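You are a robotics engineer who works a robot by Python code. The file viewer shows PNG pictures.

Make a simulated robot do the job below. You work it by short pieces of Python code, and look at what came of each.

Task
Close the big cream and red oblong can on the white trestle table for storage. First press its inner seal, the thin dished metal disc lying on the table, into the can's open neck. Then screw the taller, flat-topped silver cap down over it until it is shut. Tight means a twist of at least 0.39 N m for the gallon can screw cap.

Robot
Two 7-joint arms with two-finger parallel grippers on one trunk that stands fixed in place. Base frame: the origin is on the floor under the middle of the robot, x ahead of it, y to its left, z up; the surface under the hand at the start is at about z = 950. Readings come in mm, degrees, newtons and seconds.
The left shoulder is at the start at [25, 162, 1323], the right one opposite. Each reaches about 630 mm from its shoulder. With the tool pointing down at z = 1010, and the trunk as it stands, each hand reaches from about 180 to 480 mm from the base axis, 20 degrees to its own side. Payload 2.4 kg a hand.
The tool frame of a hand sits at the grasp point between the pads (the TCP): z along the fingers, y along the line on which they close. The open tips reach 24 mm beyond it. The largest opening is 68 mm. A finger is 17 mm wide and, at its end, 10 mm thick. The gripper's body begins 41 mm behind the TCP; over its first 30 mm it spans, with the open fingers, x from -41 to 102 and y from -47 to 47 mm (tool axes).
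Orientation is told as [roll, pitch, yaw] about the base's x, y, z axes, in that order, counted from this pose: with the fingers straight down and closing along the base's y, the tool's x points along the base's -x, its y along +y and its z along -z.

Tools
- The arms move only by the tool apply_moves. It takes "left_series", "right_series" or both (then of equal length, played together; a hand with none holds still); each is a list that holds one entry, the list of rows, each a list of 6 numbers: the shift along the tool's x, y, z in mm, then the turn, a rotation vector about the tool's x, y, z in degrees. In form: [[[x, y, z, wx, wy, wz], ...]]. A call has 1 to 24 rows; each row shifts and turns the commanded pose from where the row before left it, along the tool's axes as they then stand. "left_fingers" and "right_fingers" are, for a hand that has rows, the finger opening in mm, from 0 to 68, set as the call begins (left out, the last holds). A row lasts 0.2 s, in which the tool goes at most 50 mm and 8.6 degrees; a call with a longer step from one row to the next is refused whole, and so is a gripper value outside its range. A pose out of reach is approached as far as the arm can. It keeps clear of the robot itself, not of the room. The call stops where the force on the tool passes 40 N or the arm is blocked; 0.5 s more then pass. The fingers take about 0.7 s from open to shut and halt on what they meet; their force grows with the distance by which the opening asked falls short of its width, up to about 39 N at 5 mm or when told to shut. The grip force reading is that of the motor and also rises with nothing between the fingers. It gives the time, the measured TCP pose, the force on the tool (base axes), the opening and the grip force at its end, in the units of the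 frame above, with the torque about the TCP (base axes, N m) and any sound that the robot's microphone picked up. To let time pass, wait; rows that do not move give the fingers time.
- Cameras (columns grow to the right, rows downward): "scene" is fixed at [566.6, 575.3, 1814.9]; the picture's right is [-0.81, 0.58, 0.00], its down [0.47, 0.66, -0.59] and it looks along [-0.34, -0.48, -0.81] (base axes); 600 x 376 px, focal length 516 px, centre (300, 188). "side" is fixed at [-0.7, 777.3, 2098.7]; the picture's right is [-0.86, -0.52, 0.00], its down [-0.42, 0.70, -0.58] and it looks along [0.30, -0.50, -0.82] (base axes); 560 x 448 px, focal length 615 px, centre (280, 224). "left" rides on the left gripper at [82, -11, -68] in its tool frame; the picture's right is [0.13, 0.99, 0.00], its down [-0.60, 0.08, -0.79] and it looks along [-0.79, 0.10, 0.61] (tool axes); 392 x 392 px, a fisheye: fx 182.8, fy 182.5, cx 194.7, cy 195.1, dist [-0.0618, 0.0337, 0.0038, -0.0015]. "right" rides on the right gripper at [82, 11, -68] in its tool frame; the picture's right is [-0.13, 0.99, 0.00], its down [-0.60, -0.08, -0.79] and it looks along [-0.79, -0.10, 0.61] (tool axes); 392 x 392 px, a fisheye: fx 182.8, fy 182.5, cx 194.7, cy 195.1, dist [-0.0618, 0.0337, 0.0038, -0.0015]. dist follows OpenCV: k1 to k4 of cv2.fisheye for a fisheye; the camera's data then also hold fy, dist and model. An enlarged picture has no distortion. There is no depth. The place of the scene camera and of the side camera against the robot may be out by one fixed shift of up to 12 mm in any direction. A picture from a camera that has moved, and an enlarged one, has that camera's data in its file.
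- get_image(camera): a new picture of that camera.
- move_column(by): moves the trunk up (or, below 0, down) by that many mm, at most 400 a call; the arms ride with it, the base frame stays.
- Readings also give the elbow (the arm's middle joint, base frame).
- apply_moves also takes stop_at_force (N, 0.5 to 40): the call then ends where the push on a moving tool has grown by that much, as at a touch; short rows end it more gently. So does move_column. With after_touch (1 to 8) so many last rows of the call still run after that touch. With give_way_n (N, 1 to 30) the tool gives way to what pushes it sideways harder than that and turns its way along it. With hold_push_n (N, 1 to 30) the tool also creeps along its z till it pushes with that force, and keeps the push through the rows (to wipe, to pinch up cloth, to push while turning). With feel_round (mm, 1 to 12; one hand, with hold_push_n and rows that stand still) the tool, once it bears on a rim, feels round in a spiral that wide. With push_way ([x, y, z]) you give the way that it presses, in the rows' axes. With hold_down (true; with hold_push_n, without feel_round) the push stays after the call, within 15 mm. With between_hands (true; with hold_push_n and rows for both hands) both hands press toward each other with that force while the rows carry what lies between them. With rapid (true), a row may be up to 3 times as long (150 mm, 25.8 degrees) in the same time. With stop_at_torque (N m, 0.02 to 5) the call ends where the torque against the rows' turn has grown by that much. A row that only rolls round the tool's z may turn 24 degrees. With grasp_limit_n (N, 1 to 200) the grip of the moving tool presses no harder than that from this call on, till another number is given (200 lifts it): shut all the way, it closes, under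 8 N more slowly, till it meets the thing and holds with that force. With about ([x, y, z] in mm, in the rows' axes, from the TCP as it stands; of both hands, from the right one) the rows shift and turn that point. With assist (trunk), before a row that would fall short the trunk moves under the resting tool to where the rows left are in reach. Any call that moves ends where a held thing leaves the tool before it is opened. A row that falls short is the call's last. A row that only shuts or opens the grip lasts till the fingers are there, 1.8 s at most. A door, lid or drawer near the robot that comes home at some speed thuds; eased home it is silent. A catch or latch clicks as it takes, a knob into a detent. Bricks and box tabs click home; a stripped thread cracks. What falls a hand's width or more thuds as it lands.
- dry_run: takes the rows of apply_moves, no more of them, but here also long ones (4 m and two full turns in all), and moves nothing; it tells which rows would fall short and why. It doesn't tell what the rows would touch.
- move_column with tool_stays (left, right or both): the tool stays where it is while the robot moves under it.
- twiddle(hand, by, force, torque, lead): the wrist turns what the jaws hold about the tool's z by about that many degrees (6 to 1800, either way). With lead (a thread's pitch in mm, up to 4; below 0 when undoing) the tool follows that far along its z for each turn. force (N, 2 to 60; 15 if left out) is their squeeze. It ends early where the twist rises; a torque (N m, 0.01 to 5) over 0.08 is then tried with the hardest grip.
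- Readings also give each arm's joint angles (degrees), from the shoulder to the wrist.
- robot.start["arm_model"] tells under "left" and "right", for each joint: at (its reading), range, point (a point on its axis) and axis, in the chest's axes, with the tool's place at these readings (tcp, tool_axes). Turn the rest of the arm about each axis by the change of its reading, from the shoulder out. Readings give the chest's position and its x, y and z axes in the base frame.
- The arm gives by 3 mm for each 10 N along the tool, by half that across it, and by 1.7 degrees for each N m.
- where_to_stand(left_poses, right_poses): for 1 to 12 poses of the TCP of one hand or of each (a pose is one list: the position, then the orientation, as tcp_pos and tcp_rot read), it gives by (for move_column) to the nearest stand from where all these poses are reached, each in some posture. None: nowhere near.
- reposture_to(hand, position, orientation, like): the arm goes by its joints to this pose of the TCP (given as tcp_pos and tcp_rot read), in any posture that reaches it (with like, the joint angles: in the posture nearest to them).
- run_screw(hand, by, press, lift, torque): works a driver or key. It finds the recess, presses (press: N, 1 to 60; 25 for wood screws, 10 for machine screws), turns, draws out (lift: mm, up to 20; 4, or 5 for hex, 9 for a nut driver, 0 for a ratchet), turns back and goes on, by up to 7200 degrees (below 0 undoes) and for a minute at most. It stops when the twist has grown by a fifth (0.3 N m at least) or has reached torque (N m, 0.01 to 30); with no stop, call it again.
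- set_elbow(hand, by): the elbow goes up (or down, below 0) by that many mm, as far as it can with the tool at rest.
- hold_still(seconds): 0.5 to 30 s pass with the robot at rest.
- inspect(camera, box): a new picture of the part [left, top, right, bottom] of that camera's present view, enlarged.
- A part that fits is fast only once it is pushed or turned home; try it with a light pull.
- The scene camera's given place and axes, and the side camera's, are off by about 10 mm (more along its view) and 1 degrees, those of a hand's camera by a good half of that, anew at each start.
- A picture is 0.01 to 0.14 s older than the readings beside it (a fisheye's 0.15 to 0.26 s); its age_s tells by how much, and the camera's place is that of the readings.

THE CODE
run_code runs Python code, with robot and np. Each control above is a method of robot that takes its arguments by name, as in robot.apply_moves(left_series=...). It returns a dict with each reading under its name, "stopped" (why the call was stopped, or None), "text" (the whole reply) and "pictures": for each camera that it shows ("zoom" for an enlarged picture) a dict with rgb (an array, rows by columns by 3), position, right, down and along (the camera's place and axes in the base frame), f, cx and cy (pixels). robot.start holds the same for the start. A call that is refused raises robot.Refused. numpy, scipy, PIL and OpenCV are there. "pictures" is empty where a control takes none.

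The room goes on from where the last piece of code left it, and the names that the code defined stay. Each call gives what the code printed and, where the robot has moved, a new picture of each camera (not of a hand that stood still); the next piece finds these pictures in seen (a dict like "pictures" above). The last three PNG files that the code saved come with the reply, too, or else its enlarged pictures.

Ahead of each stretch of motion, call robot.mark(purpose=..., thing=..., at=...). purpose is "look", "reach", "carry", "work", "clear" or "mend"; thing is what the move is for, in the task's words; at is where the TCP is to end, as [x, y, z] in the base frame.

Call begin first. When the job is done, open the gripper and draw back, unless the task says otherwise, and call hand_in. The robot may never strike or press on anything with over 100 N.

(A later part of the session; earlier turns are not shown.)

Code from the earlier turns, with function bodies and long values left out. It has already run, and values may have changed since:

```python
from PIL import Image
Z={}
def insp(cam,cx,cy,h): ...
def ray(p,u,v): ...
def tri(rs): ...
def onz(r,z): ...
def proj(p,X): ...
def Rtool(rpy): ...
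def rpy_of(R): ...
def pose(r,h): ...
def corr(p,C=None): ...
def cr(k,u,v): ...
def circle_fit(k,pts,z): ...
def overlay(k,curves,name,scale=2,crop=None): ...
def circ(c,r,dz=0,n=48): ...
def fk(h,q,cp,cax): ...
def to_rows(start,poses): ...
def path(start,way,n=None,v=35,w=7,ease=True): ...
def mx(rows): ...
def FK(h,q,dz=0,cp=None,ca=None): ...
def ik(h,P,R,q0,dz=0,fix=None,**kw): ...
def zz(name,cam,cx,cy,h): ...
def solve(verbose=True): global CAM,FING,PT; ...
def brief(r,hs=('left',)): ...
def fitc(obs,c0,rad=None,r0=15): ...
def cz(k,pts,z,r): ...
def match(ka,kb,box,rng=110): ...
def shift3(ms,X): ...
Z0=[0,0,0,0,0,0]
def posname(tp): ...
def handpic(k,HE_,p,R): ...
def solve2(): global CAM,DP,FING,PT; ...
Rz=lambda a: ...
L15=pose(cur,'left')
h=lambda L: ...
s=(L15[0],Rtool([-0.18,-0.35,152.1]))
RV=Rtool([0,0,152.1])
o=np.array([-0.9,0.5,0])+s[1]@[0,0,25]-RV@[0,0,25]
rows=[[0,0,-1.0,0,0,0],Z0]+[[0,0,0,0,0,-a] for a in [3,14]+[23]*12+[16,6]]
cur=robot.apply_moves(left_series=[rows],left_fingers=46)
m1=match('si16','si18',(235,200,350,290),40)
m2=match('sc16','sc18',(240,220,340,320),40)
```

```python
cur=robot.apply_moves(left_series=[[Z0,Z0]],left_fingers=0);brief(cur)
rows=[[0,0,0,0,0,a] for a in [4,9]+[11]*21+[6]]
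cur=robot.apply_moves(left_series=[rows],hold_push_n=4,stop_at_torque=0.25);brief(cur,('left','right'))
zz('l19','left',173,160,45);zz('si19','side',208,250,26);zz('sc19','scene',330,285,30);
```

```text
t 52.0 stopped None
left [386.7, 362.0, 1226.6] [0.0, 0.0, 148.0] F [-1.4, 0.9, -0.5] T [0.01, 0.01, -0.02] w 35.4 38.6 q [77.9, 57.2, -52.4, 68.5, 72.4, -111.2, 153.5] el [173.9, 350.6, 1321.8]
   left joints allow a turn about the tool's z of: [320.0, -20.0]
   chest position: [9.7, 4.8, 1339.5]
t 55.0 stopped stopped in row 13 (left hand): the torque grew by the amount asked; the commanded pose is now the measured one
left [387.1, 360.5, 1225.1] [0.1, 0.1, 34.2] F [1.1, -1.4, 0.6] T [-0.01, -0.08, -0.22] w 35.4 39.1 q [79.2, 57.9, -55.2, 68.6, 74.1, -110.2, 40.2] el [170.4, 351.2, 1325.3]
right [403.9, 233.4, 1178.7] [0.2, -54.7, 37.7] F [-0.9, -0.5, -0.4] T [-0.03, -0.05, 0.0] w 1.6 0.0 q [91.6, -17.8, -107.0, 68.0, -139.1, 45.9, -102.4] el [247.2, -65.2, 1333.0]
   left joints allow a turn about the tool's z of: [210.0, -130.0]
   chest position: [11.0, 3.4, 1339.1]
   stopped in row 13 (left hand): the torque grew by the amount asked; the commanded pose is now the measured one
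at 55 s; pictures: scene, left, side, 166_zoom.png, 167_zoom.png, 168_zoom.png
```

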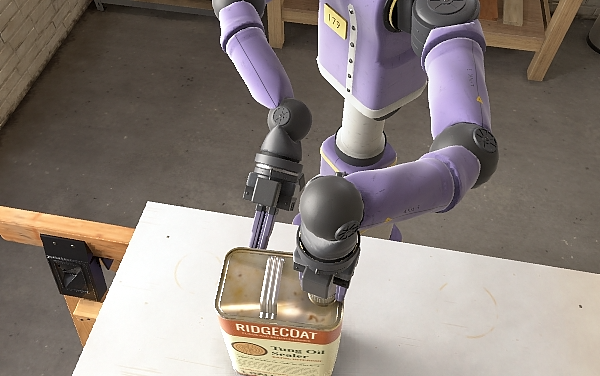

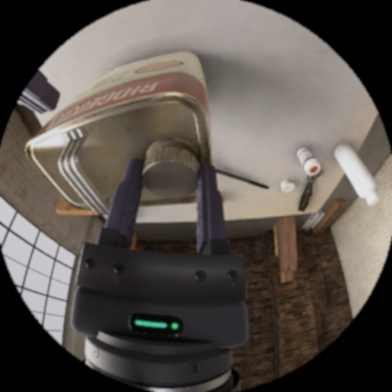

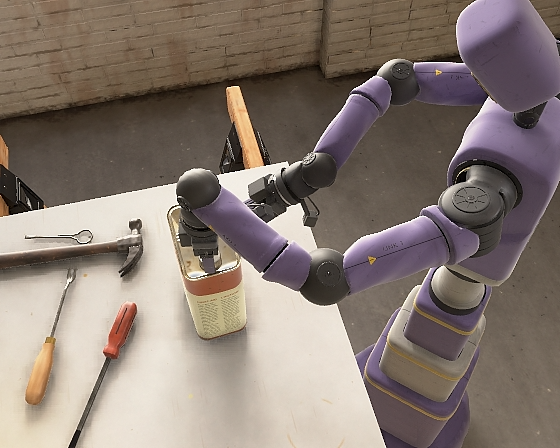

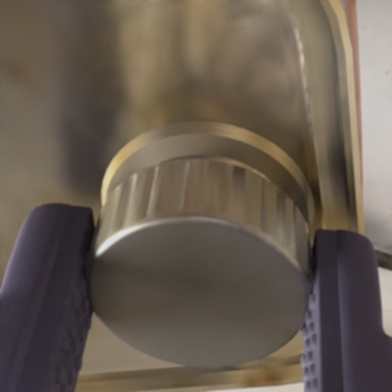

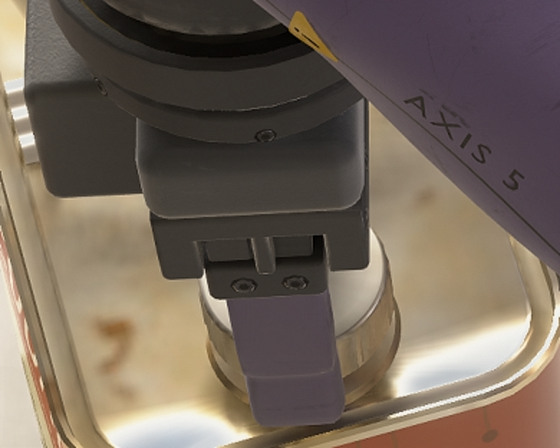

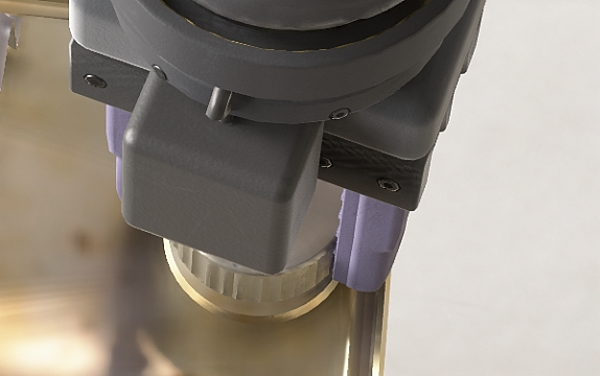

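```python
zz('sc19c','scene',281,300,70);zz('si19c','side',210,268,78)
rows=[[0,0,0,0,0,a] for a in [1.5,2,2]+[1.2]*15]
cur=robot.apply_moves(left_series=[rows],stop_at_torque=0.72);brief(cur,('left','right'))
zz('l20','left',173,160,45);zz('sc20c','scene',281,300,70);zz('si20c','side',210,268,78);
```

```text
t 60.0 stopped None
left [386.4, 362.7, 1224.4] [0.2, -0.2, 12.4] F [1.2, 4.1, 0.0] T [0.05, -0.02, 0.63] w 35.9 38.7 q [79.4, 58.2, -55.7, 68.9, 74.2, -109.8, 18.4] el [165.8, 351.8, 1323.4]
right [401.7, 232.6, 1179.8] [0.2, -54.7, 37.8] F [-3.0, -2.0, 1.0] T [-0.02, 0.06, 0.02] w 1.6 0.2 q [91.7, -17.5, -107.0, 68.6, -139.2, 46.1, -102.2] el [243.3, -65.6, 1333.8]
   left joints allow a turn about the tool's z of: [190.0, -150.0]
   chest position: [10.5, 5.2, 1340.6]
at 60 s; pictures: scene, left, side, 173_zoom.png, 174_zoom.png, 175_zoom.png
```

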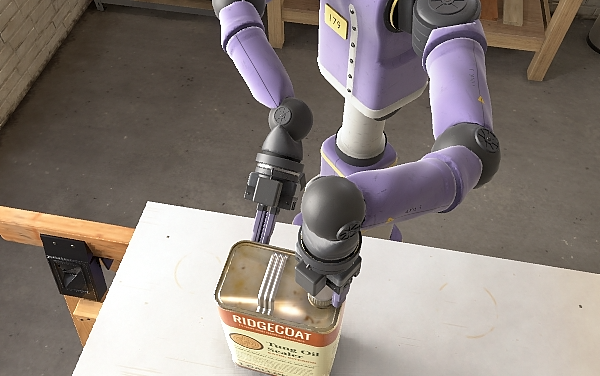

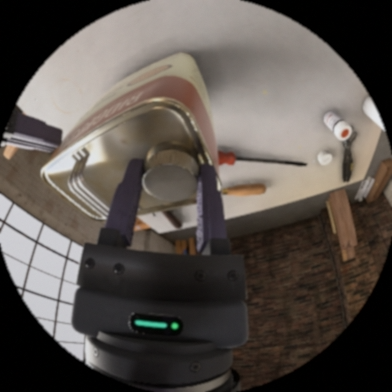

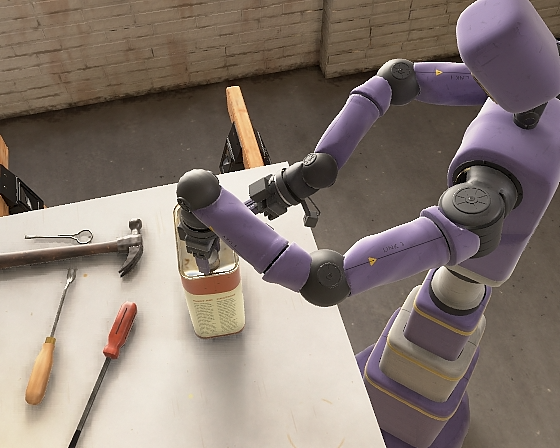

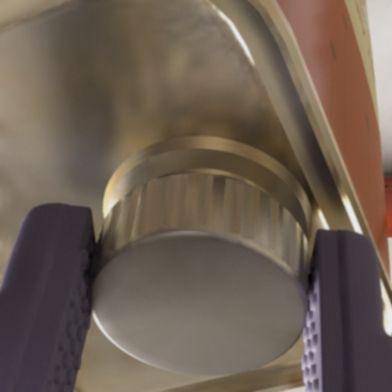

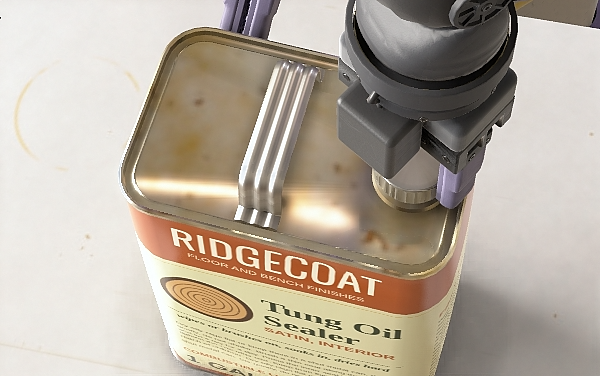

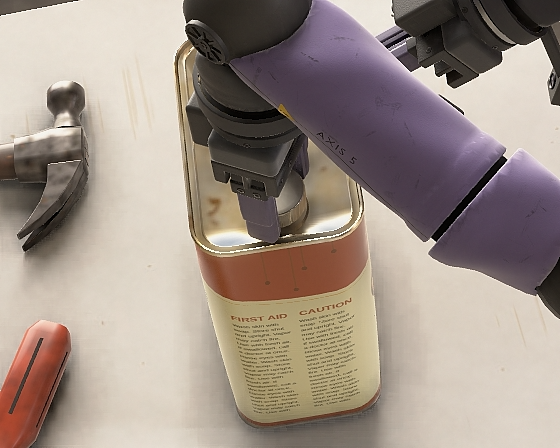

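```python
sL=pose(cur,'left');sR=pose(cur,'right')
dl=[[0,0,0],[0,0,0],[0,0,1],[0,0,12],[-2,0,35],[-14,4,62],[-36,10,84],[-56,16,96],[-64,18,100]]
dr=[1,5,14,28,45,62,76,86,90]
rL=to_rows(sL,[(sL[0]+d,sL[1]) for d in dl]);rR=to_rows(sR,[(sR[0]+d*np.array([-0.45,-0.88,0.15]),sR[1]) for d in dr])
d=robot.dry_run(left_series=[rL],right_series=[rR])['text'];print(d)
if 'every row' in d:
    robot.mark(purpose='clear',thing='silver cap',at=[float(v) for v in sL[0]+dl[-1]])
    cur=robot.apply_moves(left_series=[rL],right_series=[rR],left_fingers=52,right_fingers=50);brief(cur,('left','right'))
    Z['sc21']=dict(robot.inspect(camera='scene',box=[290,260,350,320])['pictures']['zoom'],cam='scene');zz('si21','side',210,259,28)
    p=dict(cur['pictures']['left'],cam='left');u,v=proj(corr(p),[389,362,1207]);zz('l21','left',u,v,28)
```

```text
every row is in reach
t 63.5 stopped None
left [323.0, 381.2, 1324.6] [0.1, -0.2, 11.2] F [1.1, 1.1, -0.9] T [-0.02, 0.02, -0.01] w 51.9 0.0 q [123.1, 69.7, -95.9, 76.5, 94.9, -115.7, 18.4] el [117.9, 376.3, 1394.8]
right [359.4, 151.8, 1192.6] [0.5, -55.0, 37.6] F [-0.7, -0.8, 0.6] T [-0.01, 0.03, 0.01] w 49.4 0.0 q [96.4, 2.3, -106.7, 104.5, -148.2, 58.4, -89.9] el [263.8, -146.6, 1356.9]
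   left joints allow a turn about the tool's z of: [10.0, -150.0]
   right joints allow a turn about the tool's z of: [300.0, -130.0]
   chest position: [10.5, 3.6, 1339.8]
Traceback (most recent call last):
  File "code49", line 11, in <module>
    p=dict(cur['pictures']['left'],cam='left');u,v=proj(corr(p),[389,362,1207]);zz('l21','left',u,v,28)
           ~~~~~~~~~~~~~~~^^^^^^^^
KeyError: 'left'
at 64 s; pictures: scene, right, left, side, 179_zoom.png, 180_zoom.png
```

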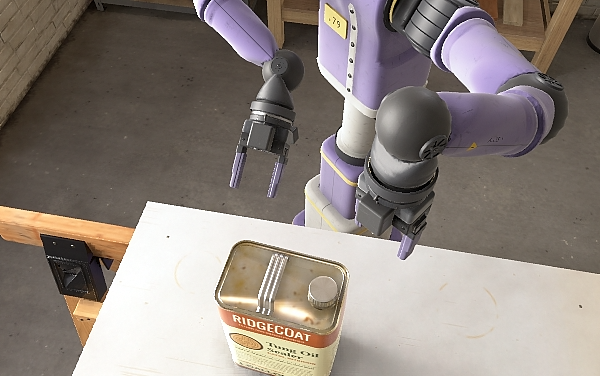

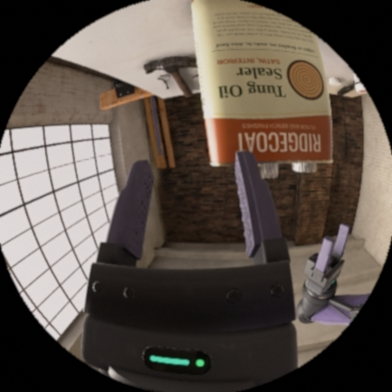

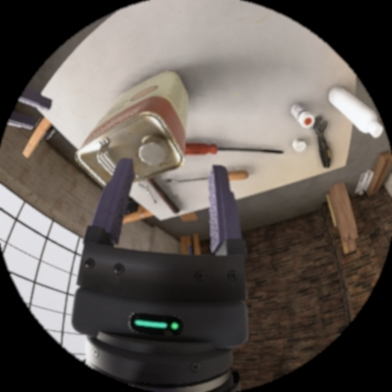

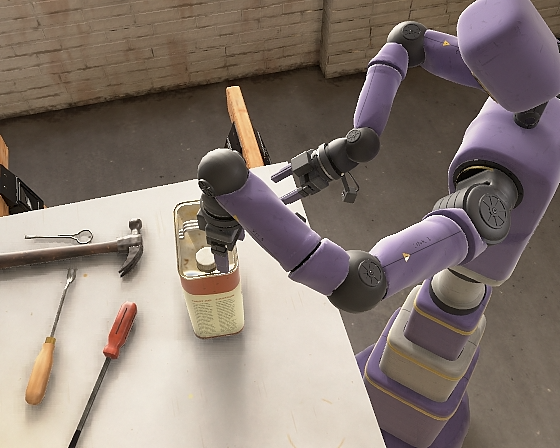

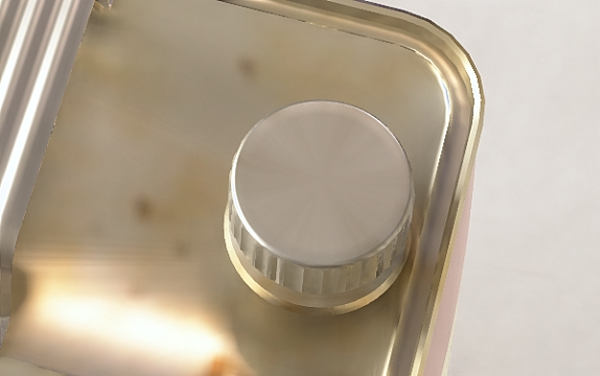

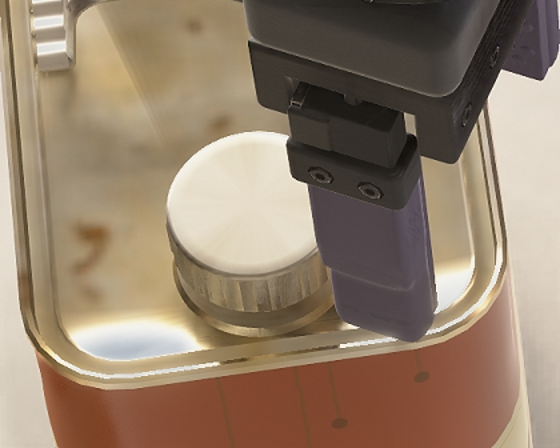

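```python
ct,e=tri([cr('sc21',322.5,182.5),cr('si21',252,203)]);stp=tri([cr('sc9',324,169.5),cr('si9',275.5,207)])[0]
print(ct,e,'cap top over seal top',ct-stp)
cs=[circ(ct,18),circ(ct,18.7,-14),circ(ct,19,-19.5)]
overlay('sc21',cs,'o1.png',3,(200,80,450,330));overlay('si21',cs,'o2.png',3,(140,110,380,360))
zz('l21','left',153,150,26);Image.fromarray(Z['l21']['rgb']).save('o3.png')
```

```text
[ 391.48  365.15 1213.79] [0.0, 0.0] cap top over seal top [3.15 3.5  3.87]
at 64 s; pictures: o1.png, o2.png, o3.png
```

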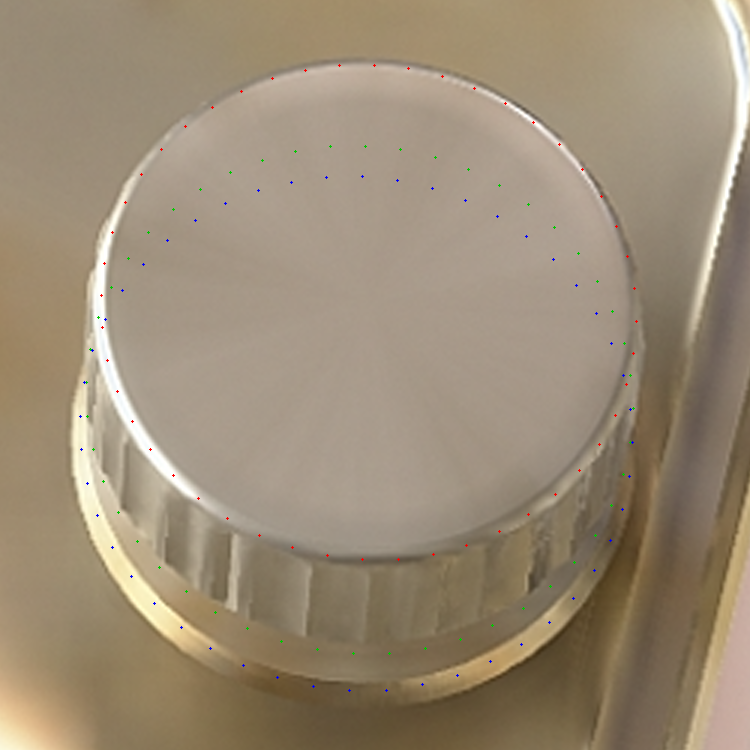

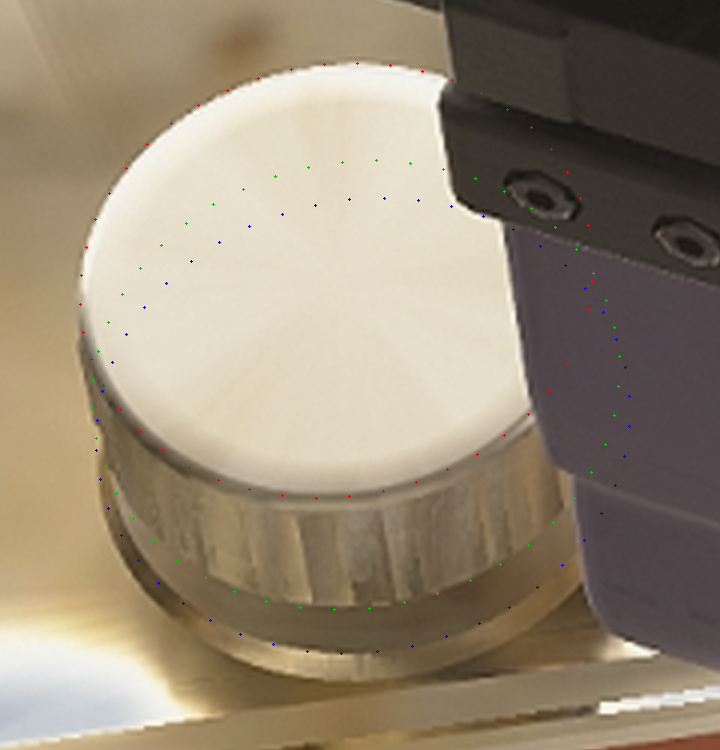

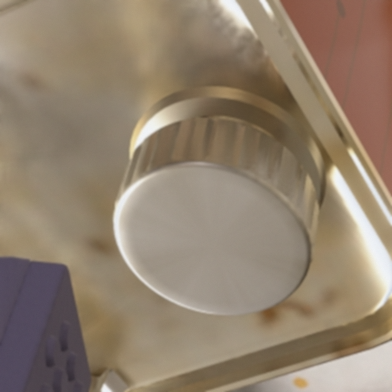

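Request:
hand_in()

```text
Handed in.
```

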